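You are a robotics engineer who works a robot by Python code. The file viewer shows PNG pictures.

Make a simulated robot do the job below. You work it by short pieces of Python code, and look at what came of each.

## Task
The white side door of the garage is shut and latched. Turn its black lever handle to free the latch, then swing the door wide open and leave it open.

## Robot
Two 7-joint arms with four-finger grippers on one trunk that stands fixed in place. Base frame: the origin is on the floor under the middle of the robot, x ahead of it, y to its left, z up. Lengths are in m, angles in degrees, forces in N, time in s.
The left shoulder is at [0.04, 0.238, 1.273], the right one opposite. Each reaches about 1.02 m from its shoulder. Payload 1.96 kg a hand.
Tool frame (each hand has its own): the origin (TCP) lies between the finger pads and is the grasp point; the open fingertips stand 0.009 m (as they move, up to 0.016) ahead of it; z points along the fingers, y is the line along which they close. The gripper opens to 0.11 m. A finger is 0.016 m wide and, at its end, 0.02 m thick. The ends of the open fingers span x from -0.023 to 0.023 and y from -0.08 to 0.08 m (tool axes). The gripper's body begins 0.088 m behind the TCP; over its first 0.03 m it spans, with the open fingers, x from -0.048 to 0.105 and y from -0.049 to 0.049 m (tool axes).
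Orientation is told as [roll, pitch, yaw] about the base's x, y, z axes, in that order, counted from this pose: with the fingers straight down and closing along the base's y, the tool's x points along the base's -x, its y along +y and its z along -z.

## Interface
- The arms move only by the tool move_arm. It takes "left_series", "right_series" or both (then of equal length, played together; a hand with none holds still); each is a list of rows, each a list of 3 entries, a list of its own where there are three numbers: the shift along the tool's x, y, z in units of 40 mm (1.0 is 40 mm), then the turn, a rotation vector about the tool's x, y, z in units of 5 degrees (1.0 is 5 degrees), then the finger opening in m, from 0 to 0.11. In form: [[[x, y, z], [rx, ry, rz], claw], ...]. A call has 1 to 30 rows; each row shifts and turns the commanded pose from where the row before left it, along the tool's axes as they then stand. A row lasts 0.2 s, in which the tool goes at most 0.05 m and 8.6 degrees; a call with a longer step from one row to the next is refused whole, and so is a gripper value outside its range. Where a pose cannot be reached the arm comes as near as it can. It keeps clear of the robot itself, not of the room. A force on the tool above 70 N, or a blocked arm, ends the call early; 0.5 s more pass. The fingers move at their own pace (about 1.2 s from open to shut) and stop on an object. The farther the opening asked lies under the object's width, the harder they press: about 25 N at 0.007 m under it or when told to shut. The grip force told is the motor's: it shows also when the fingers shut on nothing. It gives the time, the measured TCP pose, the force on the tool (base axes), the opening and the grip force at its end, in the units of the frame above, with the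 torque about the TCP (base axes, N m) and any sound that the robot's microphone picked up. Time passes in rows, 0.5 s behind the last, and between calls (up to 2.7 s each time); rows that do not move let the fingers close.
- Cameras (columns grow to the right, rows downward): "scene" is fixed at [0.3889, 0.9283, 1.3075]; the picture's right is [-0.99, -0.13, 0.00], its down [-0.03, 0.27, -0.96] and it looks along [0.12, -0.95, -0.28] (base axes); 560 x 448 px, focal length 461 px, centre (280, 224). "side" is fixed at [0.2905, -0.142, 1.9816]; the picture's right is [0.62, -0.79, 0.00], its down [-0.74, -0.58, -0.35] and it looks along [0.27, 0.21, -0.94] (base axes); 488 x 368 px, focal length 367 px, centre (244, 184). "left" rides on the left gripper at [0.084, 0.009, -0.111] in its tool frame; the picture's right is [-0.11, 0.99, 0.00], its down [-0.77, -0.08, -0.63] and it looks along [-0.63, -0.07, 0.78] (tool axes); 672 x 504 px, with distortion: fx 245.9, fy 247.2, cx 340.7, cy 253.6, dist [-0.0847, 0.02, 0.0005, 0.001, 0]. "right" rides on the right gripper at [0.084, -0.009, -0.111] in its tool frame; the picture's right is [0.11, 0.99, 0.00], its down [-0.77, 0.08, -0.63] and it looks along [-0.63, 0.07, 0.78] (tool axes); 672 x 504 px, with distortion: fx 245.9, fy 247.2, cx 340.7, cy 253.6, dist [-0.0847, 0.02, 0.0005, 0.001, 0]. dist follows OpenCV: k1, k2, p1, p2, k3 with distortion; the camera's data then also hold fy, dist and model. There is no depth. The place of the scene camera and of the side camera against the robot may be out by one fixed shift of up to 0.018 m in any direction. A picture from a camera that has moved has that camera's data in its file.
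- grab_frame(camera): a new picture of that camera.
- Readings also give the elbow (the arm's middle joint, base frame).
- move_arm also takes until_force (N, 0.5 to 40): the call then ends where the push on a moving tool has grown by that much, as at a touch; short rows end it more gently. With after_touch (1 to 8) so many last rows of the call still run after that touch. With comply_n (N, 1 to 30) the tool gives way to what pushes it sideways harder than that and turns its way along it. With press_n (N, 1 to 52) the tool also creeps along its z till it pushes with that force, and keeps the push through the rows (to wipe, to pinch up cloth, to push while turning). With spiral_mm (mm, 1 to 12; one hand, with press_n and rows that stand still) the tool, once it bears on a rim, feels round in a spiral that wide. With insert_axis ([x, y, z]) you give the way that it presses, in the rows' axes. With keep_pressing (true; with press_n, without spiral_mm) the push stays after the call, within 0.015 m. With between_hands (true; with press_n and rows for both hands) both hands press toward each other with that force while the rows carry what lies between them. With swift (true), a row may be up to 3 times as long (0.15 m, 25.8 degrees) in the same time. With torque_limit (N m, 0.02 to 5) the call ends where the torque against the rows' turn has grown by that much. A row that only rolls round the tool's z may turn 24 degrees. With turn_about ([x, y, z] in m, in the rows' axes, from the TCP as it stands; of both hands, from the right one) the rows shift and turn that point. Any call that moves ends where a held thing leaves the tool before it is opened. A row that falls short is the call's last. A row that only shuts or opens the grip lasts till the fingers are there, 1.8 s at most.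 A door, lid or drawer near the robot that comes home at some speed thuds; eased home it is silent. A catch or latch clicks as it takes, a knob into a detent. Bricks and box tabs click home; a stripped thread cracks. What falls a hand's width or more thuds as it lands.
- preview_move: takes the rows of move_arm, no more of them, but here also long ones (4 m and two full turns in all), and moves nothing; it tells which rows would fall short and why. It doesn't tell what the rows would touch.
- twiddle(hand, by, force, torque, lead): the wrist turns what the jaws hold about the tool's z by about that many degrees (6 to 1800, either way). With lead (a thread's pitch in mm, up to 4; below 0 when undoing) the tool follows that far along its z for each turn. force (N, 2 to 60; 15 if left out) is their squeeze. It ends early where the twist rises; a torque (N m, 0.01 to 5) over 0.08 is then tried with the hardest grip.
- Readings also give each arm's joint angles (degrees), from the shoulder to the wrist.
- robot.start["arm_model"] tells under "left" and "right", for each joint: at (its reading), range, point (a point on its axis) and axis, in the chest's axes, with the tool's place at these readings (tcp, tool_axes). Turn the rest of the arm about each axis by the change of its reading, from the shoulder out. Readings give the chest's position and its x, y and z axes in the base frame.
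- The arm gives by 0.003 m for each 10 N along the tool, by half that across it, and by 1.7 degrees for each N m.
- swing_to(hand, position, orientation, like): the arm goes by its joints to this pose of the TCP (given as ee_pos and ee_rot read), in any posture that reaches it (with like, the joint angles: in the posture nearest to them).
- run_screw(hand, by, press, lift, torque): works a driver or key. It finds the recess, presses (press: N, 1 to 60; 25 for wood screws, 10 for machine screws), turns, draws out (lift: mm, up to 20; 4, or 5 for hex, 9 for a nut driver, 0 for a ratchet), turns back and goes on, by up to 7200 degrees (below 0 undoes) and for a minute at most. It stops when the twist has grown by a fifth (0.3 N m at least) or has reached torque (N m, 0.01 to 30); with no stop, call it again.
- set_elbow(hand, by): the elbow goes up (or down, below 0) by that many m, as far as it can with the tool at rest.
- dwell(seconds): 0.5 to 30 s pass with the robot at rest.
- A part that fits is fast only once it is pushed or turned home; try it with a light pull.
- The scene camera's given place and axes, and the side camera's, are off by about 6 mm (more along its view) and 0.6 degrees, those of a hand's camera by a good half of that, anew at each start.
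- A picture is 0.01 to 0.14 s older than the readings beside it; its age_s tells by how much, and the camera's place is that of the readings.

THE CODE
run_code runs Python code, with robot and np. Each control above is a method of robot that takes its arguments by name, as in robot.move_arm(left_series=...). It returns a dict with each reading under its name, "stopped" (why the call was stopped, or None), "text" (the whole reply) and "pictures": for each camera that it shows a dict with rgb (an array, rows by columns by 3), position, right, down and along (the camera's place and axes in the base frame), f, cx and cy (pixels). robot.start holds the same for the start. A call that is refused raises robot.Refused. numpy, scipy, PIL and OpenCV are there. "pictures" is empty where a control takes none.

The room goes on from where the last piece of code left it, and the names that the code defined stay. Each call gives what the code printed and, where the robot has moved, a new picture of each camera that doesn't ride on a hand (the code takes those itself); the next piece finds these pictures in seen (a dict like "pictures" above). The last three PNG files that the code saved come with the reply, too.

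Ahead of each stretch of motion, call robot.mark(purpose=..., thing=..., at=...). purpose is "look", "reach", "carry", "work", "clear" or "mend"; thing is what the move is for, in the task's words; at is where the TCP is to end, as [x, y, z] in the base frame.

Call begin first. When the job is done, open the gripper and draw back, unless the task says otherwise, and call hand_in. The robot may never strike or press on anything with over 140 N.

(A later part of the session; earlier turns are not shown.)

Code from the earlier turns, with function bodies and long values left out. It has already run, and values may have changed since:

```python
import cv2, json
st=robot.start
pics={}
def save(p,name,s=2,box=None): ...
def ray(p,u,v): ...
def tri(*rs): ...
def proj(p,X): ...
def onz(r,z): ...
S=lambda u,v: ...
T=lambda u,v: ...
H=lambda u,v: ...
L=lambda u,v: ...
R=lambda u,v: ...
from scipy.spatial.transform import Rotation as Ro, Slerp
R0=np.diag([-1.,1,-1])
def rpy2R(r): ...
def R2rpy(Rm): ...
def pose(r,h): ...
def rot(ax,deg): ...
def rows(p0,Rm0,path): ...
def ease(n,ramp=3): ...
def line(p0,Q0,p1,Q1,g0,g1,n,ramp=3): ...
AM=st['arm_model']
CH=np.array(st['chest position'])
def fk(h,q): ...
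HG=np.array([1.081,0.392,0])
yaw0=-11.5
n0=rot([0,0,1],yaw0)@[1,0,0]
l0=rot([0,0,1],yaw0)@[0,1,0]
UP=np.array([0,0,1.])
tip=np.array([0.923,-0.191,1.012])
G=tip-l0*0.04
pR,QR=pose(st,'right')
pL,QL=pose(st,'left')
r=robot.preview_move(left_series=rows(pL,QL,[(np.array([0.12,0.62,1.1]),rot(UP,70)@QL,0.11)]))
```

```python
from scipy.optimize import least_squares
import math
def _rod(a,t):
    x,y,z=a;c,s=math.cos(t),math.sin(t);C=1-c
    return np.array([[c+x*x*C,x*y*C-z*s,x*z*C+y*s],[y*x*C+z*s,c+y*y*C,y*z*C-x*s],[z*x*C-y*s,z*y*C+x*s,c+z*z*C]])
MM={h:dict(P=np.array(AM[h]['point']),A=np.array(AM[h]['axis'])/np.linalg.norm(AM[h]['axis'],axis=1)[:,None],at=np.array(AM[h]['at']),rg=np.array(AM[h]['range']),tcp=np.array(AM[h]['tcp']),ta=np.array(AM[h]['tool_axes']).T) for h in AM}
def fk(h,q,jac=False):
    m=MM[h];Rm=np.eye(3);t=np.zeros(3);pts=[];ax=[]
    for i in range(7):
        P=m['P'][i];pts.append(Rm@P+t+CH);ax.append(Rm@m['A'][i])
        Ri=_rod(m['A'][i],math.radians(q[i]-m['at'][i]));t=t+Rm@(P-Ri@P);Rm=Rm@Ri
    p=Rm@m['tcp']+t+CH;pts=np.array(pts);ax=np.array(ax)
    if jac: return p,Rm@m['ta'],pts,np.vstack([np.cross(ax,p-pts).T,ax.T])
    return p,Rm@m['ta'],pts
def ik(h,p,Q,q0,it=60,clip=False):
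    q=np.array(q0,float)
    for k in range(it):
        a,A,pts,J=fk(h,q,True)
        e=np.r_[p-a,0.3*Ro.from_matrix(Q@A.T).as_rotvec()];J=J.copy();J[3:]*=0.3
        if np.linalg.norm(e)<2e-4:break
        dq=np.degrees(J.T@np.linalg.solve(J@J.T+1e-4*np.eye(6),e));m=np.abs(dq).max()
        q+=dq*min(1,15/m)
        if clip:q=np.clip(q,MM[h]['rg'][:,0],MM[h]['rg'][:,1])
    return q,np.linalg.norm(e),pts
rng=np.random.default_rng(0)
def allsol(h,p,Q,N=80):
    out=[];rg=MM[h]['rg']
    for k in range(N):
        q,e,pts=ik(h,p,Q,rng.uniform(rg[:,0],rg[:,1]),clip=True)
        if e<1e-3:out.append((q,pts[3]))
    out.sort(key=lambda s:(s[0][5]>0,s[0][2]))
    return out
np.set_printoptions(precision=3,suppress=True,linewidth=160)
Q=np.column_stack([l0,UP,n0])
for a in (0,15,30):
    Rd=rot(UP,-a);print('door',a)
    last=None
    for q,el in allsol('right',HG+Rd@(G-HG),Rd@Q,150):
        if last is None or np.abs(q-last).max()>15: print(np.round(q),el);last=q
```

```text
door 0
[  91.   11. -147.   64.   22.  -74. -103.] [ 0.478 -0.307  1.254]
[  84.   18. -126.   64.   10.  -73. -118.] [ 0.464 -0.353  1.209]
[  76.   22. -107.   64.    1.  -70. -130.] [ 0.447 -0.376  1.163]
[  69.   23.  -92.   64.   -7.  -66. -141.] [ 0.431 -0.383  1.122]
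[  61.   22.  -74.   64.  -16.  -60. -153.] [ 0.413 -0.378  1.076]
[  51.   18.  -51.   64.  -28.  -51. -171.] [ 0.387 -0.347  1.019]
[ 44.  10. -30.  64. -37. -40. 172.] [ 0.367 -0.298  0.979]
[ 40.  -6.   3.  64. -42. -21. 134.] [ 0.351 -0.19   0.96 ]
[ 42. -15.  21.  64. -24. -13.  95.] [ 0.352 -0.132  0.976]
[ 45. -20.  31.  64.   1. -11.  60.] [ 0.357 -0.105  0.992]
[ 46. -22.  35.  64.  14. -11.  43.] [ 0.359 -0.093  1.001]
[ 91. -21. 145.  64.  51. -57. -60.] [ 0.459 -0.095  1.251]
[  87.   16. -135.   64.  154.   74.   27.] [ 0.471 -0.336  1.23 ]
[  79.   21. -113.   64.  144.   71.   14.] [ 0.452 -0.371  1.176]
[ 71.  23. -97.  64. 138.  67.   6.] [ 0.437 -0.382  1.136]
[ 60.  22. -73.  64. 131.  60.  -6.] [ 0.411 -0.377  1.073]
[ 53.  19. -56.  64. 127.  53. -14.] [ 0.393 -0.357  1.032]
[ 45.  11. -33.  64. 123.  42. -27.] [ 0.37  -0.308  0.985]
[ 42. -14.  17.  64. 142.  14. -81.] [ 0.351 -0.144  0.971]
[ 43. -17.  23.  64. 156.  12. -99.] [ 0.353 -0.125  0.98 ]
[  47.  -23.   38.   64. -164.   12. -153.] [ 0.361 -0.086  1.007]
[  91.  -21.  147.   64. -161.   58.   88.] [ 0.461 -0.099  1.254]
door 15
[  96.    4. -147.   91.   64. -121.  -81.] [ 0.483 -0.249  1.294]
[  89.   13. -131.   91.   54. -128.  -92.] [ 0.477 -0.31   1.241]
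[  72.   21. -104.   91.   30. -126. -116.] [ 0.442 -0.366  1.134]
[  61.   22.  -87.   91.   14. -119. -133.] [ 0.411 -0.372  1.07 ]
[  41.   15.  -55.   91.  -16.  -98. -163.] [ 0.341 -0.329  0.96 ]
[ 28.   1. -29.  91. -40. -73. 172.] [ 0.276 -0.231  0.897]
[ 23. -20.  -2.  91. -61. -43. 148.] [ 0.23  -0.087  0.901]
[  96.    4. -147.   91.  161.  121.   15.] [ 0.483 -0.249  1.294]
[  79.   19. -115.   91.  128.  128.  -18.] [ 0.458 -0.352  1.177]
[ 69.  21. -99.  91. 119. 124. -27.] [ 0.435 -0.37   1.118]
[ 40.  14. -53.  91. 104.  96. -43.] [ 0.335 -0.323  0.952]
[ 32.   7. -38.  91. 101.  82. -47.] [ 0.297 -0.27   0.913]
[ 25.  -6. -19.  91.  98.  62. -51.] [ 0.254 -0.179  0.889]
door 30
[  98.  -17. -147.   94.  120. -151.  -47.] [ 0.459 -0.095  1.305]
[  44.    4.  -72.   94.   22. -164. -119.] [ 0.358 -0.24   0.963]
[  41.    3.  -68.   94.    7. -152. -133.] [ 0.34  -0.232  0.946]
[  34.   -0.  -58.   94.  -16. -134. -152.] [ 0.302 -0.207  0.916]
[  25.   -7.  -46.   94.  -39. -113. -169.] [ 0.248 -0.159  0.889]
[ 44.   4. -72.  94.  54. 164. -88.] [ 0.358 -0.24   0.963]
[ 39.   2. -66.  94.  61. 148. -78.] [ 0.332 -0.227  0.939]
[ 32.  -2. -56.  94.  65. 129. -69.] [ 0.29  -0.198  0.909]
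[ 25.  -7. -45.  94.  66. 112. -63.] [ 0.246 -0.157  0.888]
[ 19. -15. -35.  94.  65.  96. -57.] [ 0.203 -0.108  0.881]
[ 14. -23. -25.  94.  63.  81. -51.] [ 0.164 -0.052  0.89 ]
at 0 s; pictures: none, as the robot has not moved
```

```python
qR=np.array(st['right_joint angles'])
def graspQ(sgn,phi,psi):
    Q=np.column_stack([sgn*l0,sgn*UP,n0])
    return rot(l0,phi)@rot(UP,psi)@Q
def swingstats(h,q0,q1):
    P=[];Rs=[]
    for s in np.linspace(0,1,31):
        p,Q,_=fk(h,q0+(q1-q0)*s);P.append(p);Rs.append(Q)
    P=np.array(P);d=(P[-1]-P[0]);Ln=np.linalg.norm(d);d/=Ln
    dev=np.linalg.norm(np.cross(P-P[0],d),axis=1).max()
    tr=sum(np.degrees(Ro.from_matrix(Rs[i].T@Rs[i+1]).magnitude()) for i in range(30))
    return dict(dev=round(dev,3),len=round(np.linalg.norm(np.diff(P,axis=0),axis=1).sum(),3),straight=round(Ln,3),rot=round(tr),minrot=round(np.degrees(Ro.from_matrix(Rs[0].T@Rs[-1]).magnitude())),zmin=round(P[:,2].min(),3),nmax=round((P@n0).max(),3)),P
piv=tip-l0*0.115
def held(G,Q,lev,door):
    Rl=rot(n0,-lev);Rd=rot(UP,-door)
    return HG+Rd@(piv+Rl@(G-piv)-HG),Rd@Rl@Q
for sgn in (1,-1):
  for phi,psi in [(0,0),(0,15),(15,0),(15,15),(25,10)]:
    Q=graspQ(sgn,phi,psi)
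    q,e,pts=ik('right',G-Q[:,2]*0.11,Q,[65,28,-90,85,0,-70,-140 if sgn>0 else 40])
    print(sgn,phi,psi,np.round(q),pts[3],swingstats('right',qR,q)[0])
    for lev,door in [(0,0),(22,0),(45,0),(45,5),(22,8),(0,12),(0,20),(0,25)]:
        q,e,pts=ik('right',*held(G,Q,lev,door),q)
        if (lev,door) in [(45,0),(45,5),(0,25)]:print('     ',lev,door,np.round(q),round(e,4),pts[3])
```

```text
1 0 0 [  64.   31.  -89.   90.   -2.  -86. -142.] [ 0.395 -0.439  1.097] {'dev': np.float64(0.262), 'len': np.float64(0.797), 'straight': np.float64(0.421), 'rot': 196, 'minrot': 128, 'zmin': np.float64(1.012), 'nmax': np.float64(0.833)}
      45 0 [  72.   21. -110.   58.   -4.  -68. -169.] 0.0 [ 0.44  -0.371  1.135]
      45 5 [  70.   24. -104.   72.    3.  -85. -172.] 0.0001 [ 0.428 -0.392  1.121]
      0 25 [  44.   10.  -69.   95.    4. -139. -139.] 0.0 [ 0.357 -0.284  0.966]
1 0 15 [  67.   40.  -95.   92.  -15.  -64. -140.] [ 0.37  -0.499  1.131] {'dev': np.float64(0.214), 'len': np.float64(0.694), 'straight': np.float64(0.426), 'rot': 169, 'minrot': 119, 'zmin': np.float64(1.012), 'nmax': np.float64(0.836)}
      45 0 [  80.   26. -117.   65.   -3.  -50. -174.] 0.0 [ 0.441 -0.407  1.184]
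      45 5 [  79.   29. -114.   79.    7.  -68. -175.] 0.0 [ 0.431 -0.427  1.18 ]
      0 25 [  50.   19.  -80.  105.    7. -127. -140.] 0.0001 [ 0.372 -0.353  1.002]
1 15 0 [  71.   33.  -87.   95.   22.  -86. -153.] [ 0.408 -0.451  1.146] {'dev': np.float64(0.274), 'len': np.float64(0.843), 'straight': np.float64(0.414), 'rot': 206, 'minrot': 121, 'zmin': np.float64(1.04), 'nmax': np.float64(0.836)}
      45 0 [  75.   19. -107.   58.   18.  -74. -182.] 0.0001 [ 0.452 -0.35   1.151]
      45 5 [  72.   21. -102.   71.   23.  -93. -178.] 0.0 [ 0.442 -0.367  1.136]
      0 25 [  47.   10.  -65.  100.   30. -150. -132.] 0.0001 [ 0.374 -0.284  0.984]
1 15 15 [  75.   42.  -95.   97.   11.  -59. -155.] [ 0.377 -0.512  1.182] {'dev': np.float64(0.218), 'len': np.float64(0.731), 'straight': np.float64(0.419), 'rot': 180, 'minrot': 113, 'zmin': np.float64(1.04), 'nmax': np.float64(0.84)}
      45 0 [  83.   23. -118.   65.   25.  -55. -186.] 0.0001 [ 0.455 -0.383  1.21 ]
      45 5 [  83.   25. -115.   78.   31.  -75. -179.] 0.0 [ 0.448 -0.4    1.208]
      0 25 [  58.   20.  -82.  109.   35. -136. -126.] 0.0 [ 0.404 -0.363  1.052]
1 25 10 [  80.   40.  -93.   96.   33.  -67. -163.] [ 0.396 -0.495  1.209] {'dev': np.float64(0.25), 'len': np.float64(0.808), 'straight': np.float64(0.417), 'rot': 196, 'minrot': 112, 'zmin': np.float64(1.058), 'nmax': np.float64(0.844)}
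      45 0 [  81.   19. -111.   60.   38.  -67. -192.] 0.0001 [ 0.462 -0.353  1.197]
      45 5 [  81.   21. -109.   73.   43.  -86. -182.] 0.0 [ 0.456 -0.37   1.193]
      0 25 [  62.   19.  -81.  108.   57. -146. -115.] 0.0 [ 0.421 -0.351  1.076]
-1 0 0 [ 64.  31. -89.  90.  -2. -86.  38.] [ 0.395 -0.439  1.097] {'dev': np.float64(0.262), 'len': np.float64(0.797), 'straight': np.float64(0.421), 'rot': 253, 'minrot': 113, 'zmin': np.float64(1.012), 'nmax': np.float64(0.833)}
      45 0 [  72.   21. -110.   58.   -4.  -68.   11.] 0.0 [ 0.44  -0.371  1.135]
      45 5 [  70.   24. -104.   72.    3.  -85.    8.] 0.0001 [ 0.427 -0.392  1.121]
      0 25 [  44.   10.  -69.   95.    4. -139.   41.] 0.0 [ 0.357 -0.284  0.966]
-1 0 15 [ 67.  40. -95.  92. -16. -64.  40.] [ 0.37  -0.499  1.131] {'dev': np.float64(0.214), 'len': np.float64(0.693), 'straight': np.float64(0.426), 'rot': 244, 'minrot': 121, 'zmin': np.float64(1.012), 'nmax': np.float64(0.836)}
      45 0 [  80.   26. -117.   65.   -4.  -50.    6.] 0.0 [ 0.441 -0.407  1.184]
      45 5 [  79.   29. -114.   79.    7.  -68.    5.] 0.0 [ 0.431 -0.427  1.18 ]
      0 25 [  50.   19.  -80.  105.    7. -127.   40.] 0.0001 [ 0.372 -0.353  1.002]
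-1 15 0 [ 71.  33. -87.  95.  22. -86.  27.] [ 0.408 -0.451  1.146] {'dev': np.float64(0.274), 'len': np.float64(0.843), 'straight': np.float64(0.414), 'rot': 262, 'minrot': 103, 'zmin': np.float64(1.04), 'nmax': np.float64(0.836)}
      45 0 [  75.   19. -107.   58.   18.  -74.   -2.] 0.0001 [ 0.452 -0.35   1.151]
      45 5 [  72.   21. -102.   71.   23.  -93.    2.] 0.0 [ 0.442 -0.367  1.136]
      0 25 [  47.   10.  -65.  100.   30. -150.   48.] 0.0001 [ 0.374 -0.284  0.984]
-1 15 15 [ 75.  42. -95.  97.  11. -59.  25.] [ 0.377 -0.512  1.182] {'dev': np.float64(0.218), 'len': np.float64(0.731), 'straight': np.float64(0.419), 'rot': 252, 'minrot': 111, 'zmin': np.float64(1.04), 'nmax': np.float64(0.84)}
      45 0 [  83.   23. -118.   65.   25.  -55.   -6.] 0.0001 [ 0.455 -0.383  1.21 ]
      45 5 [  83.   25. -115.   78.   31.  -75.    1.] 0.0 [ 0.448 -0.4    1.208]
      0 25 [  58.   21.  -82.  109.   35. -136.   54.] 0.0 [ 0.404 -0.363  1.052]
-1 25 10 [ 80.  40. -93.  96.  33. -67.  17.] [ 0.396 -0.495  1.209] {'dev': np.float64(0.25), 'len': np.float64(0.808), 'straight': np.float64(0.417), 'rot': 261, 'minrot': 102, 'zmin': np.float64(1.058), 'nmax': np.float64(0.844)}
      45 0 [  81.   19. -111.   60.   38.  -67.  -12.] 0.0001 [ 0.462 -0.354  1.197]
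      45 5 [  81.   21. -109.   73.   43.  -86.   -2.] 0.0 [ 0.456 -0.37   1.193]
      0 25 [  62.   19.  -81.  108.   57. -146.   65.] 0.0 [ 0.421 -0.351  1.076]
at 0 s; pictures: none, as the robot has not moved
```

```python
for sgn in (1,):
  for phi in (20,30,40,50):
    for psi in (0,15,30):
        Q=graspQ(sgn,phi,psi)
        path=[(G-Q[:,2]*0.1,Q,0.05)]+[(*held(G,Q,l,d),0.02) for l,d in [(0,0),(22,0),(45,0),(45,5),(0,12),(0,20),(0,25)]]
        r=robot.preview_move(right_series=rows(pR,QR,path));print(sgn,phi,psi,r['text'][:190])
```

```text
1 20 0 right hand would fall short: row 1, 2, 3, 4, 5, 6, 7, 8 (row 1: joint 5 at its end (1 is at the shoulder); short by 0.126 m and 35.0 degrees; another posture of the arm reaches the last pose
1 20 15 right hand would fall short: row 1, 2, 3, 4, 5, 6, 7, 8 (row 1: joint 5 at its end (1 is at the shoulder); short by 0.092 m and 24.0 degrees; another posture of the arm reaches the last pose
1 20 30 right hand would fall short: row 6, 7, 8 (row 6: joint 3, 5 at its end (1 is at the shoulder); short by 0.095 m and 44.0 degrees; another posture of the arm reaches the last pose)
1 30 0 every row is in reach
1 30 15 right hand would fall short: row 1, 2, 6, 7, 8 (row 1: joint 5 at its end (1 is at the shoulder); short by 0.022 m and 6.0 degrees; another posture of the arm reaches the last pose)
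1 30 30 right hand would fall short: row 6, 7, 8 (row 6: joint 5 at its end (1 is at the shoulder); short by 0.054 m and 25.0 degrees; another posture of the arm reaches the last pose)
1 40 0 every row is in reach
1 40 15 every row is in reach
1 40 30 right hand would fall short: row 6, 7, 8 (row 6: joint 5 at its end (1 is at the shoulder); short by 0.007 m and 3.0 degrees; another posture of the arm reaches the last pose)
1 50 0 every row is in reach
1 50 15 every row is in reach
1 50 30 right hand would fall short: row 8 (row 8: joint 5 at its end (1 is at the shoulder); short by 0.05 m and 5.0 degrees; another posture of the arm reaches the last pose)
at 0 s; pictures: scene, side
```

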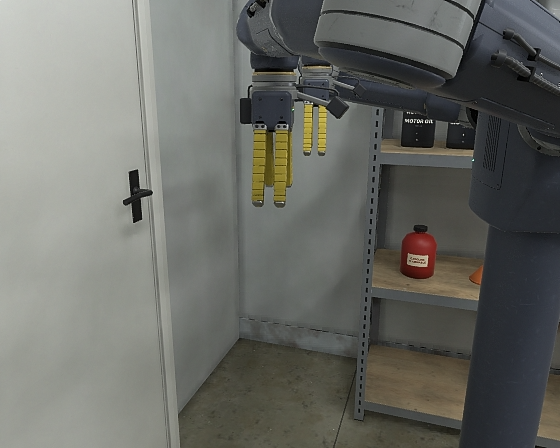

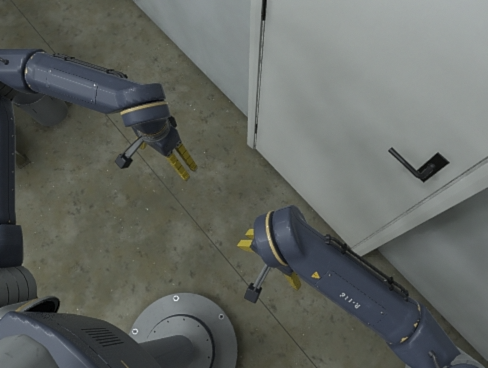

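```python
def manifold(h,p,Q,q0,step=3,N=120):
    # trace self-motion both ways, ignoring limits
    q0,e,_=ik(h,p,Q,q0,200)
    if e>1e-3:return []
    out=[q0]
    for sg in (1,-1):
        q=q0.copy();prev=None
        for k in range(N):
            J=fk(h,q,True)[3];v=np.linalg.svd(J)[2][-1]
            if prev is None: v=v*sg*np.sign(v[2])
            elif v@prev<0:v=-v
            prev=v;q,e,_=ik(h,p,Q,q+v*step)
            if e>1e-3 or margin(h,q)<-40:break
            out.append(q)
    return out
def margin(h,q): rg=MM[h]['rg'];return min((q-rg[:,0]).min(),(rg[:,1]-q).min())
for phi,psi in [(30,0),(40,0),(40,15),(50,10)]:
    Q=graspQ(1,phi,psi);print(phi,psi);q=np.array([95,25,-110,80,-150,80,-20.])
    for l,d in [(0,0),(22,0),(45,0),(45,5),(0,12),(0,20),(0,25)]:
        ms=manifold('right',*held(G,Q,l,d),q)
        if not ms: print('  none');continue
        q=max(ms,key=lambda q:margin('right',q));print('  ',l,d,np.round(q),round(margin('right',q)),fk('right',q)[2][3])
```

```text
30 0
   0 0 [  98.   16. -137.   66. -155.   47.    8.] 9 [ 0.47 -0.34  1.31]
   22 0 [  94.   11. -139.   59. -155.   59.  -14.] 8 [ 0.48  -0.298  1.28 ]
   45 0 [  89.    6. -142.   51. -159.   69.  -35.] 5 [ 0.482 -0.262  1.238]
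   45 5 [  92.    6. -143.   64. -161.   84.  -32.] 3 [ 0.483 -0.261  1.266]
   0 12 [ 107.   11. -143.   91. -160.   77.   21.] 4 [ 0.468 -0.3    1.372]
   0 20 [ 108.    4. -141.   99. -158.   94.   24.] 6 [ 0.469 -0.249  1.384]
   0 25 [ 108.   -1. -138.  102. -155.  104.   25.] 9 [ 0.469 -0.211  1.383]
40 0
   0 0 [  94.   19. -122.   60. -139.   50.  -20.] 25 [ 0.468 -0.356  1.288]
   22 0 [  92.   11. -127.   52. -144.   63.  -35.] 20 [ 0.48  -0.298  1.265]
   45 0 [  86.    4. -133.   41. -151.   73.  -52.] 13 [ 0.48  -0.244  1.219]
   45 5 [  91.    5. -136.   56. -153.   87.  -45.] 11 [ 0.483 -0.252  1.254]
   0 12 [ 105.   16. -134.   88. -150.   74.    7.] 13 [ 0.463 -0.338  1.36 ]
   0 20 [ 107.   10. -134.   98. -150.   89.   16.] 13 [ 0.467 -0.291  1.38 ]
   0 25 [ 107.    6. -132.  101. -149.   99.   19.] 15 [ 0.47  -0.256  1.38 ]
40 15
   0 0 [  91.   26. -115.   62. -132.   33.  -27.] 32 [ 0.45  -0.407  1.268]
   22 0 [  91.   19. -120.   58. -137.   48.  -41.] 27 [ 0.468 -0.357  1.266]
   45 0 [  89.   12. -125.   50. -144.   62.  -55.] 20 [ 0.478 -0.303  1.246]
   45 5 [  94.   13. -131.   65. -147.   73.  -44.] 16 [ 0.478 -0.311  1.281]
   0 12 [ 108.   20. -141.   94. -158.   54.   25.] 6 [ 0.449 -0.371  1.382]
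   0 20 [ 111.   13. -142.  106. -160.   73.   34.] 4 [ 0.455 -0.316  1.409]
   0 25 [ 112.    7. -140.  111. -157.   83.   38.] 7 [ 0.459 -0.27   1.416]
50 10
   0 0 [  88.   23. -104.   54. -122.   50.  -51.] 42 [ 0.459 -0.383  1.254]
   22 0 [  89.   14. -113.   47. -130.   62.  -57.] 34 [ 0.476 -0.317  1.253]
   45 0 [  85.    4. -121.   33. -139.   72.  -69.] 25 [ 0.48  -0.243  1.218]
   45 5 [  90.    8. -126.   53. -144.   84.  -57.] 20 [ 0.482 -0.274  1.255]
   0 12 [ 102.   25. -125.   89. -142.   62.   -2.] 22 [ 0.448 -0.399  1.342]
   0 20 [ 107.   19. -129.  101. -146.   75.   15.] 18 [ 0.455 -0.357  1.377]
   0 25 [ 108.   14. -129.  106. -147.   84.   22.] 17 [ 0.461 -0.32   1.386]
at 0 s; pictures: none, as the robot has not moved
```

```python
SL=np.array([0.04,0.238,0])
lpath=[(SL+rot(UP,78*s)@(pL-SL)+UP*(-0.06*s),rot(UP,78*s)@QL,0.11) for s in ease(17)]
print(lpath[-1][0],robot.preview_move(left_series=rows(pL,QL,lpath))['text'])
Qg=graspQ(1,40,0)
pre=G-Qg[:,2]*0.10
ap=line(pR,QR,pre,Qg,0.11,0.06,17)
path=ap+[(*held(G,Qg,l,d),0.02) for l,d in [(0,0),(15,0),(30,0),(45,0),(45,5),(22,8),(0,12),(0,18),(0,24)]]
print(pre,robot.preview_move(right_series=rows(pR,QR,path))['text'])
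def dpt(th,r,off,z): # r from hinge along door, off toward back side
    Rd=rot(UP,-th);return HG+Rd@(-l0*r+n0*off)+UP*z
q=np.array([95,30,-80,100,-110,80,-60.])
for th in (22,35,50,65,80,90):
    Qp=rot(UP,11.5+100)@graspQ(1,45,0)
    ms=manifold('right',dpt(th,0.69,0.085,1.14),Qp,q)
    q=max(ms,key=lambda q:margin('right',q));pts=fk('right',q)[2];print(th,np.round(q),round(margin('right',q)),pts[3],pts[5])
```

```text
[0.137 0.662 1.094] every row is in reach
[ 0.84  -0.215  1.076] every row is in reach
22 [  91.   25.  -87.   32.  -86.  116. -219.] -47 [ 0.454 -0.397  1.285] [ 0.799 -0.389  1.301]
35 [  80.   40.  -68.   84.  -91.   95. -176.] -4 [ 0.395 -0.5    1.221] [ 0.667 -0.303  1.301]
50 [  83.   37.  -76.  111.  -90.   72. -141.] 31 [ 0.409 -0.482  1.237] [ 0.543 -0.171  1.301]
65 [ 118.   13. -119.  117.  -55.   19. -123.] 27 [ 0.433 -0.313  1.465] [ 0.458 -0.01   1.301]
80 [  94.   -4.  -90.  102. -106.   52.  -96.] 19 [ 0.478 -0.173  1.303] [0.417 0.166 1.301]
90 [  95.  -20.  -90.   80.  -99.   51. -103.] 3 [ 0.444 -0.056  1.305] [0.416 0.288 1.301]
at 0 s; pictures: scene, side
```

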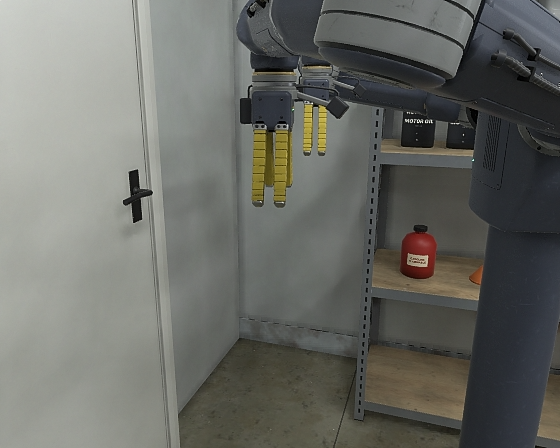

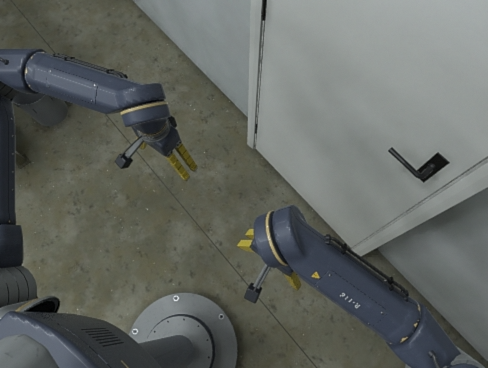

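```python
def show(r,h='right'):
    print('stopped:',r['stopped'],'| t',r['clock'])
    for k in r:
        if k.startswith(h) or k not in st: print('  ',k,r[k])
robot.mark(purpose='clear',thing='swing of the white side door',at=lpath[-1][0].tolist())
r=robot.move_arm(left_series=rows(pL,QL,lpath));show(r,'left')
if not r['stopped']:
    robot.mark(purpose='reach',thing='black lever handle',at=G.tolist())
    r=robot.move_arm(right_series=rows(pR,QR,ap));show(r)
    cmd=(pre,Qg)
    p1=robot.grab_frame(camera='right')['pictures']['right'];save(p1,'a.png',2)
```

```text
stopped: None | t 3.9
   left_ee_pos [0.1357, 0.6613, 1.0931]
   left_ee_rot [-0.2, 0.0, 79.7]
   left_force [0.7, 0.3, 0.2]
   left_moment [0.0, -0.01, -0.03]
   left_finger_gap 0.11
   left_grasp_force 0.1
   left_joint angles [97.8, 126.9, -84.2, 124.0, -132.9, 128.4, -149.1]
   left_elbow [-0.1975, 0.614, 1.2447]
   left joints allow a turn about the tool's z of [30.0, -340.0]
stopped: None | t 8.0
   right_ee_pos [0.8392, -0.2151, 1.076]
   right_ee_rot [50.1, -0.1, -101.4]
   right_force [-0.2, 0.3, -0.4]
   right_moment [-0.01, 0.0, 0.02]
   right_finger_gap 0.0603
   right_grasp_force 2.8
   right_joint angles [88.8, 30.6, -95.9, 84.0, -162.0, 78.7, -33.8]
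   right_elbow [0.4372, -0.4363, 1.2608]
   right joints allow a turn about the tool's z of [210.0, -180.0]
at 8 s; pictures: scene, side, a.png
```

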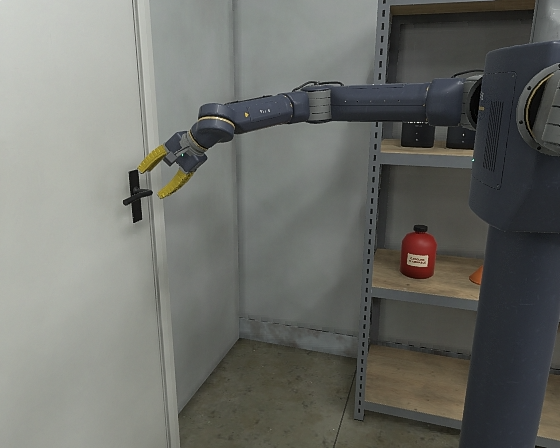

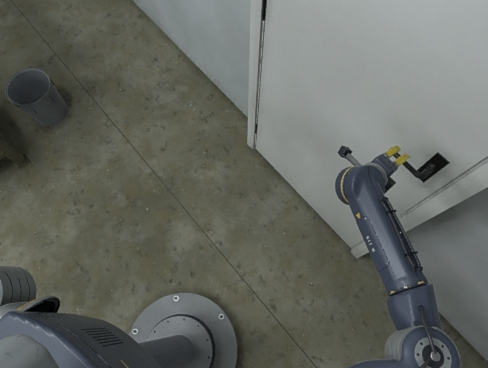

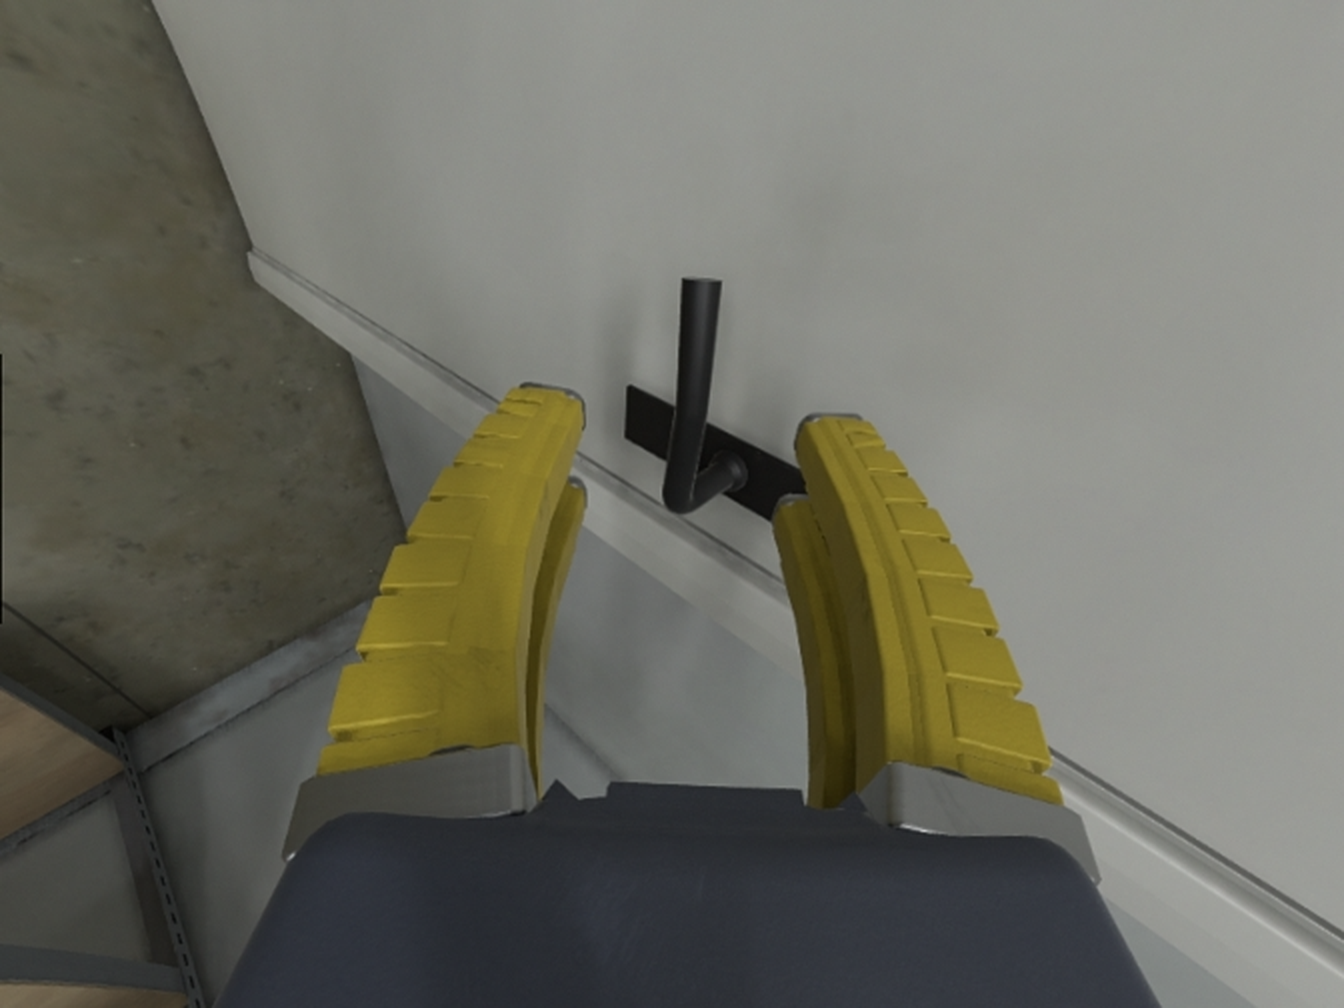

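```python
def saveg(p,name,s,box,gam=0.6):
    im=(255*(p['rgb']/255.)**gam).astype(np.uint8);save(dict(rgb=im),name,s,box)
saveg(p1,'a.png',7,(290,125,430,275))
saveg(seen['scene'],'b.png',8,(110,110,240,230),0.8)
saveg(pics['left'],'c.png',12,(95,345,155,415))
```

```text
at 8 s; pictures: a.png, b.png, c.png
```

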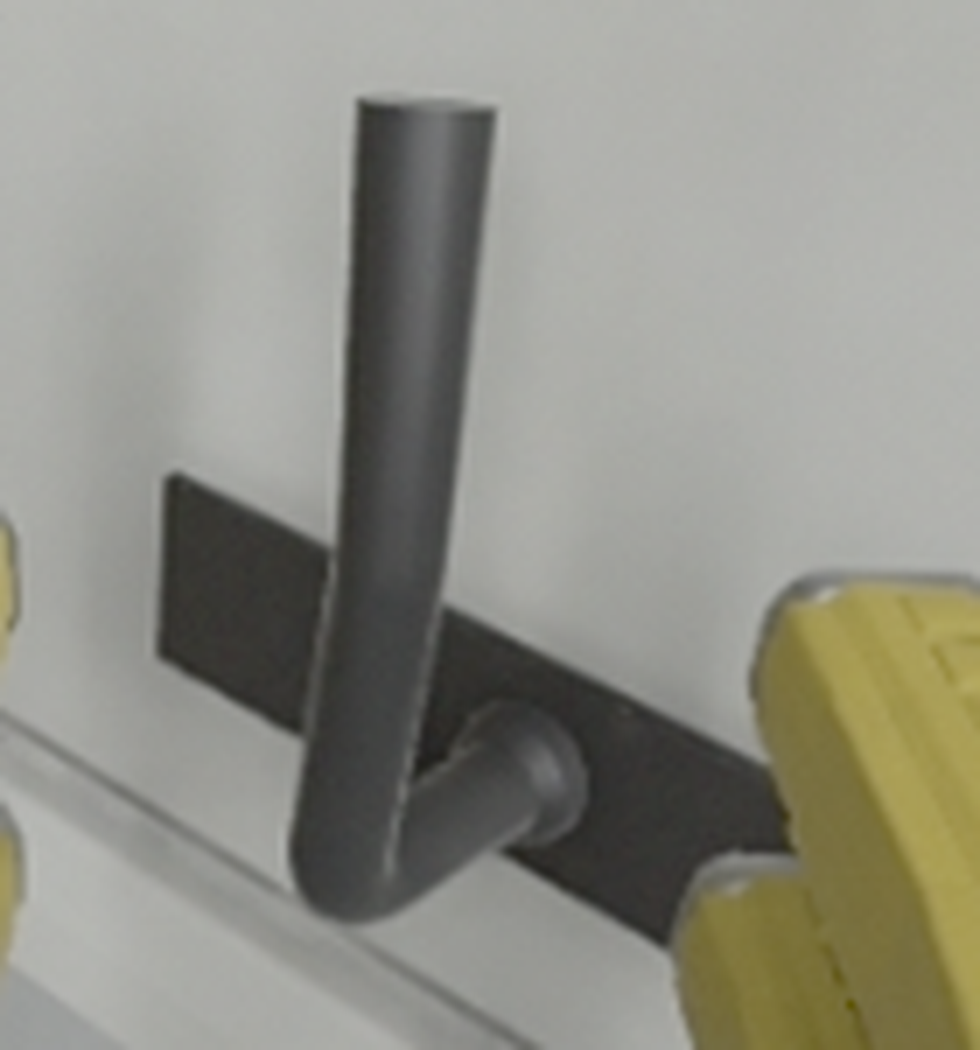

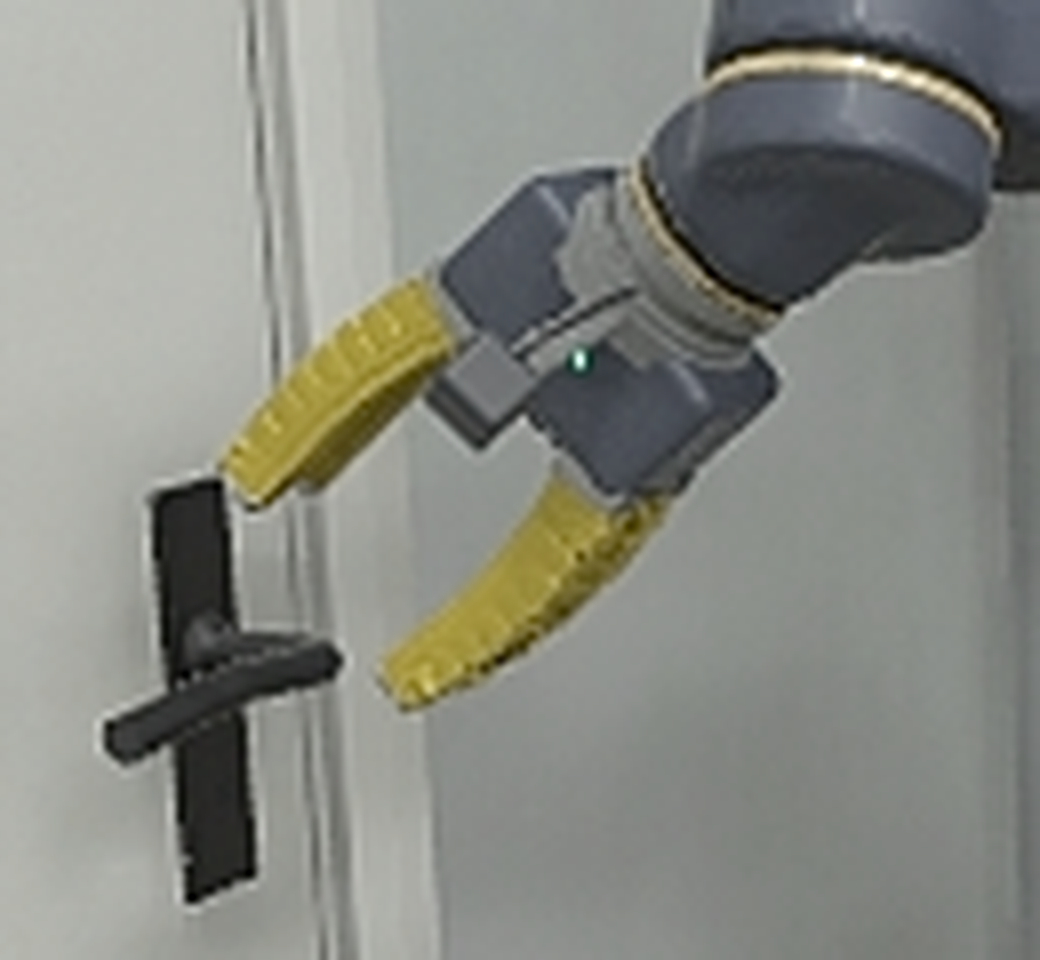

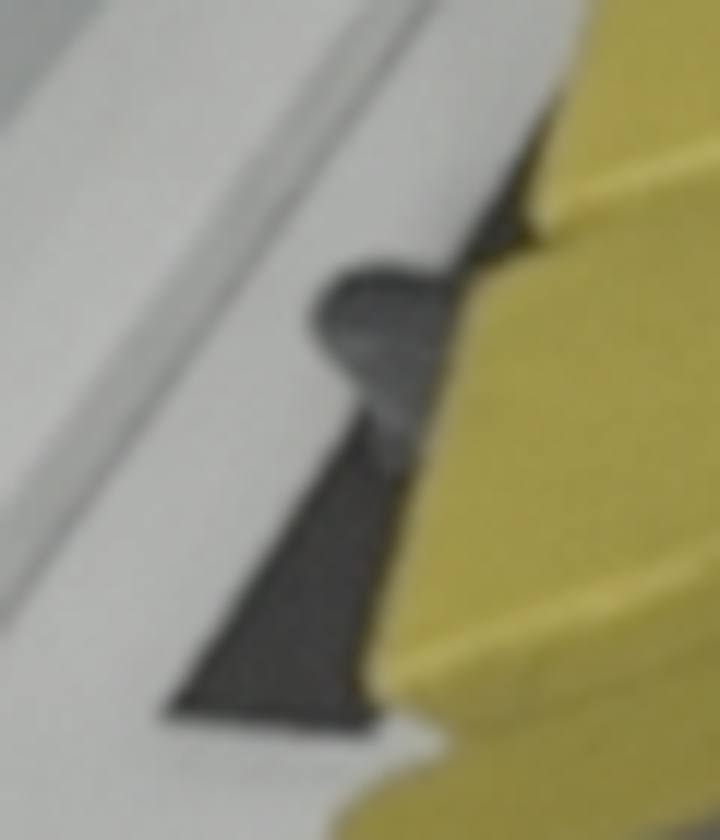

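```python
A=lambda u,v:(290+u/7,125+v/7)
s_=lambda u,v:(110+u/12,160+v/12);t_=lambda u,v:(380+u/12,135+v/12);h_=lambda u,v:(220+u/6,v/6)
l_=lambda u,v:(200+u/4,170+v/4);r_=lambda u,v:(220+u/4,160+v/4)
views=dict(scene=(pics['scene'],0),side=(pics['side'],1),left=(pics['left'],2),right=(pics['right'],3),p1=(p1,3))
obs=[('tip','scene',s_(185,515)),('tip','side',t_(120,168)),('tip','right',r_(255,822)),('tip','p1',A(427,104)),
('TL','scene',s_(228,140)),('TL','side',t_(695,208)),('TR','scene',s_(335,112)),('TR','side',t_(833,331)),('TR','left',(95+158/12,345+717/12)),
('BR','scene',s_(385,715)),('BR','side',t_(525,572)),('BR','p1',A(158,655)),('BL','scene',s_(285,757)),('BL','p1',A(166,480)),
('root','p1',A(527,772)),('elb','p1',A(342,885)),
('h1','side',h_(216,800)),('h1','left',l_(724,225)),('h1','right',r_(788,327)),('h2','side',h_(219,745)),('h2','left',l_(733,266)),('h2','right',r_(806,370)),('h3','side',h_(261,122)),('h3','left',l_(871,893)),
('f1','left',l_(113,81)),('f1','right',r_(217,74)),('f1','p1',(254/2,281/2)),('f2','left',l_(143,83)),('f2','right',r_(245,85)),('f2','p1',(247/2,253/2)),
('f3','left',l_(712,143)),('f3','right',r_(763,247)),('f3','side',h_(200,893)),('f4','left',l_(744,146)),('f4','right',r_(790,254)),('f4','side',h_(165,865))]
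def model(x):
    hx,hy,yw,rr,z,pn,so,ln,pw,ph,z1,z2,z3,fn,a1,a2,a3,a4=x[:18]
    n=rot(UP,yw)@[1,0,0];l=rot(UP,yw)@[0,1,0];Hh=np.array([hx,hy,0]);c=Hh-l*rr+n*pn+UP*z
    return dict(root=c,elb=c-n*so,tip=c-n*so+l*ln,TL=c+l*pw+UP*ph,TR=c-l*pw+UP*ph,BL=c+l*pw-UP*ph,BR=c-l*pw-UP*ph,h1=Hh+UP*z1,h2=Hh+UP*z2,h3=Hh+UP*z3,f1=Hh+n*fn+l*a1,f2=Hh+n*fn+l*a2,f3=Hh+n*fn+l*a3,f4=Hh+n*fn+l*a4)
def adj(p,d):
    B=np.column_stack([p['right'],p['down'],p['along']]);B2=B@Ro.from_rotvec(d[3:]).as_matrix()
    return {**p,'position':p['position']+B@d[:3],'right':B2[:,0],'down':B2[:,1],'along':B2[:,2]}
sig=np.array([[.011]*3+[.008]*3]*2+[[.0025]*3+[.005]*3]*2)
def res(x):
    M=model(x);D=x[18:].reshape(4,6);V={k:adj(p,D[i]) for k,(p,i) in views.items()}
    return np.r_[np.concatenate([(proj(V[v],M[n])-uv)/(1.5 if n=='elb' else 0.5) for n,v,uv in obs]),(D/sig).ravel()]
x0=np.r_[1.081,.392,-11.5,.71,1.012,.01,.05,.115,.02,.075,.2,.3,1.01,-.005,-.84,-.8,.01,.05,np.zeros(24)]
sol=least_squares(res,x0,x_scale='jac',loss='soft_l1')
np.set_printoptions(precision=4)
print(sol.x[:18]);print(sol.x[18:].reshape(4,6));print(np.round(res(sol.x),1))
M=model(sol.x);print({k:M[k] for k in ('tip','elb','root')})
print('diam',138/7/245.9*((M['tip']-p1['position'])@p1['along']))
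```

```text
[  1.0844   0.3873 -11.1898   0.7157   1.0137  -0.008    0.0412   0.11     0.02     0.0762   0.2021   0.2965   1.0093  -0.0077  -0.8433  -0.7984   0.0071
   0.054 ]
[[ 0.012   0.0054 -0.011   0.0006  0.0138  0.0009]
 [-0.0005 -0.0044  0.0023 -0.0032  0.0031  0.0059]
 [-0.001   0.0016 -0.0029 -0.0008 -0.0022 -0.0036]
 [-0.0055 -0.0016  0.0016 -0.004  -0.0001 -0.0022]]
[ -1.1   5.6   2.    3.2   0.3  -0.1  -0.2  -0.1   1.   -1.1  -0.7  -0.3  -0.2  -0.8   0.2  -0.2  -0.3   2.5  -0.2   0.2  -1.3  -0.2   1.    4.3   0.6   0.2
   1.2   0.6 -10.8  -4.5  -1.1  -2.4  -0.   -0.2  -0.2  -0.9   0.6   0.4   0.1   0.9   0.1  -0.1   0.3   0.5   0.   -1.   -0.6  -0.3   0.7  -0.3  -3.    0.2
   1.6  -0.7   1.6   0.1  -0.9  -0.5  -1.8   0.4  -0.   -0.2   0.4  -0.3  -0.4   0.9  -0.1   0.2   0.2   0.5   0.9  -0.5   1.1   0.5  -1.    0.1   1.7   0.1
  -0.   -0.4   0.2  -0.4   0.4   0.7  -0.4   0.6  -1.2  -0.2  -0.4  -0.7  -2.2  -0.6   0.6  -0.8  -0.   -0.4]
{'tip': array([ 0.9187, -0.1974,  1.0137]), 'elb': array([ 0.8973, -0.3053,  1.0137]), 'root': array([ 0.9377, -0.3133,  1.0137])}
diam 0.015609832705247765
at 8 s; pictures: none, as the robot has not moved
```

```python
obs2=obs+[('root','scene',s_(303,372)),('root','side',t_(618,378)),('elb','scene',s_(487,388)),('elb','side',t_(492,503)),('elb','left',(95+365/12,345+320/12))]
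def model2(x):
    M=model(x);n=rot(UP,x[2])@[1,0,0]
    for k in ('TL','TR','BL','BR'):M[k]=M[k]+UP*x[42]
    M['tip']=M['tip']+UP*x[43]+n*x[44];return M
def res2(x):
    M=model2(x);D=x[18:42].reshape(4,6);V={k:adj(p,D[i]) for k,(p,i) in views.items()}
    return np.r_[np.concatenate([(proj(V[v],M[n])-uv)/(1.2 if n in('elb','root') else 0.5) for n,v,uv in obs2]),(D/sig).ravel()]
sol2=least_squares(res2,np.r_[sol.x,0,0,0],x_scale='jac',loss='soft_l1')
print(sol2.x[:18],sol2.x[42:]);print(sol2.x[18:42].reshape(4,6));print(np.round(res2(sol2.x),1))
M=model2(sol2.x);print({k:M[k] for k in ('tip','elb','root')})
print('diam',138/7/245.9*((M['tip']-p1['position'])@p1['along']))
print(np.sqrt(np.diag(np.linalg.inv(sol2.jac.T@sol2.jac)))[[0,1,2,3,4,5,6,7,42,43,44]])
pa=adj(p1,sol2.x[36:42])
# centre line of the lever in hand picture
g=p1['rgb'].mean(2)
for v in range(142,204,6):
    row=g[v,330:372];bg=np.median(g[v,364:372]);m=np.where(row<95)[0]
    uc=330+(m[0]+m[-1]+1)/2
    o,d=ray(pa,uc,v+.5);nn=rot(UP,sol2.x[2])@[1,0,0]
    X=o+d*((M['elb']-o)@nn)/(d@nn);print(v,uc,len(m),X)
```

```text
[  1.0862   0.3892 -11.3249   0.7238   1.0192   0.0025   0.049    0.1165   0.0199   0.0753   0.1997   0.2942   1.0056  -0.0094  -0.8418  -0.7982   0.0066
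   0.0535] [-0.0143 -0.0029 -0.0006]
[[ 0.0088  0.0034  0.0037 -0.0046  0.01   -0.0001]
 [ 0.0037  0.0041 -0.005   0.0004  0.0014  0.0001]
 [ 0.0003  0.0002  0.0013 -0.0005 -0.0012 -0.0019]
 [-0.0021  0.0002 -0.0032 -0.003  -0.0022 -0.001 ]]
[-0.3 -0.2 -0.2  0.2 -0.2  0.  -0.1 -0.   0.7 -0.1 -0.3  0.3 -0.3  0.1  0.1  0.2  0.4  0.5 -0.2 -0.  -0.1 -0.6 -0.   0.5  0.4  0.1 -0.1 -0.5 -0.2 -0.5  0.4
  0.4 -0.1 -0.5 -0.4 -0.5  0.2  0.1  0.1  0.6  0.   0.4 -0.1  0.1 -0.  -0.2  0.1 -0.1  0.1 -0.4 -1.3  0.4  1.3 -1.   0.6  0.1  0.3 -0.4 -1.7  1.  -0.2  0.
  0.5 -0.3 -0.7  0.7 -0.3  0.4  0.2  0.4  0.7 -0.6  0.1  0.4  1.  -0.1 -0.3  0.3  0.5 -0.1 -0.8 -1.5  0.8  0.3  0.3 -0.6  1.3 -0.   0.3  0.4 -0.5  0.1  0.2
  0.   0.1  0.1  0.5 -0.1 -0.2 -0.4 -0.9  0.1 -1.3 -0.6 -0.4 -0.2]
{'tip': array([ 0.9208, -0.1969,  1.0162]), 'elb': array([ 0.8985, -0.3113,  1.0192]), 'root': array([ 0.9466, -0.321 ,  1.0192])}
diam 0.015575041487108887
[0.0053 0.0029 0.2246 0.0041 0.0027 0.0045 0.0018 0.0015 0.0013 0.0016 0.0023]
142 351.0 20 [ 0.9209 -0.1992  1.0162]
148 350.0 20 [ 0.92   -0.2041  1.0159]
154 350.0 20 [ 0.919  -0.2088  1.0167]
160 349.5 19 [ 0.918  -0.2137  1.017 ]
166 349.0 18 [ 0.917  -0.2188  1.0173]
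172 348.5 19 [ 0.916  -0.224   1.0176]
178 348.0 18 [ 0.9149 -0.2293  1.0179]
184 347.5 17 [ 0.9138 -0.2348  1.0182]
190 347.0 18 [ 0.9127 -0.2404  1.0185]
196 346.5 17 [ 0.9115 -0.2462  1.0189]
202 342.0 24 [ 0.9099 -0.2541  1.0145]
at 8 s; pictures: none, as the robot has not moved
```

```python
HG=np.array([1.085,0.390,0]);yaw0=-11.35
n0=rot(UP,yaw0)@[1,0,0];l0=rot(UP,yaw0)@[0,1,0]
piv=M['elb'].copy()
Qg=graspQ(1,35,0)
Lc=piv+l0*0.078-UP*0.001
G=Lc+Qg[:,2]*0.003
ap2=line(cmd[0],cmd[1],G,Qg,0.045,0.045,7,2)
path=ap2+[(*held(G,Qg,l,d),0.02) for l,d in [(0,0),(8,0),(16,0),(24,0),(32,0),(40,0),(48,0),(48,2),(48,4),(40,6),(32,8),(24,10),(16,12),(8,14),(0,16),(0,18),(0,20),(0,22),(0,24),(0,26)]]
t=robot.preview_move(right_series=rows(*cmd,path))['text'];print(G,t)
if t.startswith('every'):
    r=robot.move_arm(right_series=rows(*cmd,ap2));show(r);cmd=(G,Qg)
    p2=robot.grab_frame(camera='right')['pictures']['right'];saveg(p2,'a.png',2,None,0.8)
    pa=adj(p2,sol2.x[36:42]);print({k:2*proj(pa,M[k]) for k in ('tip','elb','root','BL','BR','TL','TR')})
```

```text
[ 0.9163 -0.2353  1.0165] every row is in reach
stopped: None | t 9.6
   right_ee_pos [0.9151, -0.2353, 1.0184]
   right_ee_rot [54.8, -0.1, -101.4]
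   right_force [0.1, 0.3, -0.3]
   right_moment [-0.02, 0.0, -0.02]
   right_finger_gap 0.0463
   right_grasp_force 3.3
   right_joint angles [86.5, 23.4, -104.5, 63.4, -157.9, 57.9, -25.1]
   right_elbow [0.4585, -0.3842, 1.2382]
   right joints allow a turn about the tool's z of [200.0, -180.0]
{'tip': array([697.644 , 371.8568]), 'elb': array([667.2638, 654.9937]), 'root': array([730.8094, 583.6043]), 'BL': array([586.6516, 468.8769]), 'BR': array([587.7703, 527.8823]), 'TL': array([872.1975, 625.7169]), 'TR': array([839.9903, 681.5217])}
at 10 s; pictures: scene, side, a.png
```

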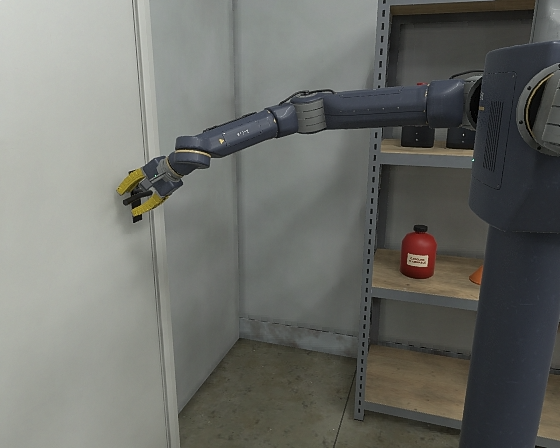

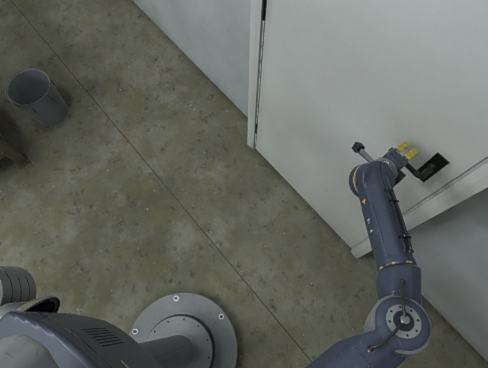

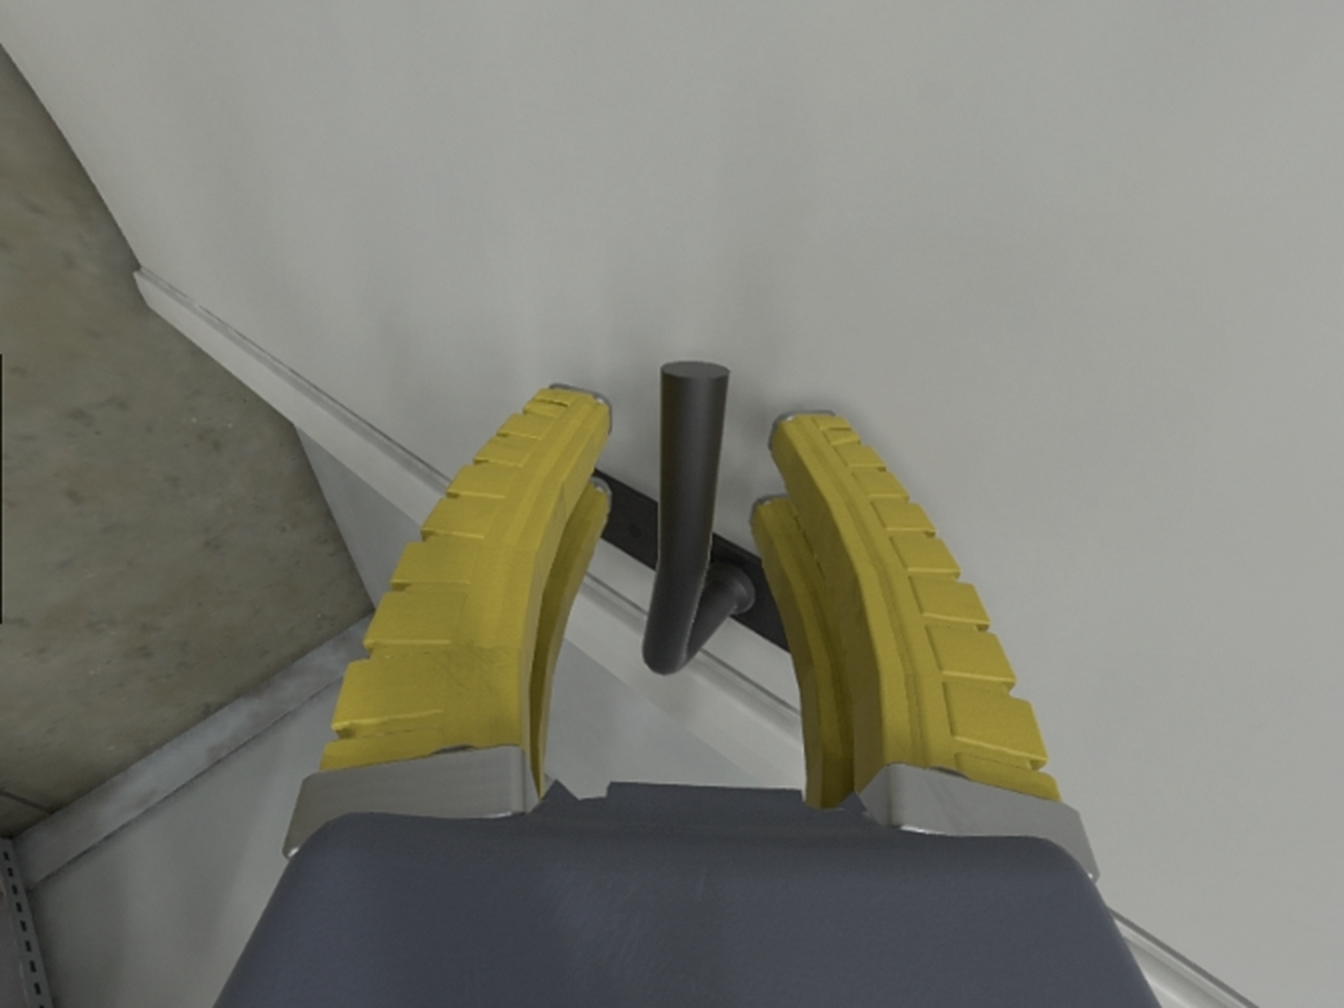

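```python
r=robot.move_arm(right_series=[[[0,0,0],[0,0,0],0.0]]);show(r)
p3=robot.grab_frame(camera='right')['pictures']['right'];saveg(p3,'a.png',2,None,0.8)
saveg(robot.grab_frame(camera='scene')['pictures']['scene'],'b.png',8,(100,130,220,240),0.8)
```

```text
stopped: None | t 10.8
   left_mean force [0.0, 0.11, -0.02]
   right_ee_pos [0.9171, -0.2362, 1.0141]
   right_ee_rot [54.8, -0.2, -101.4]
   right_force [3.6, -0.2, 0.1]
   right_mean force [1.0, 0.06, -0.47]
   right_moment [-0.07, 0.04, -0.09]
   right_finger_gap 0.0096
   right_grasp_force 22.3
   right_joint angles [86.3, 23.2, -104.5, 63.0, -158.0, 57.8, -25.1]
   right_elbow [0.4596, -0.3807, 1.2381]
   right joints allow a turn about the tool's z of [200.0, -180.0]
at 11 s; pictures: scene, side, a.png, b.png
```

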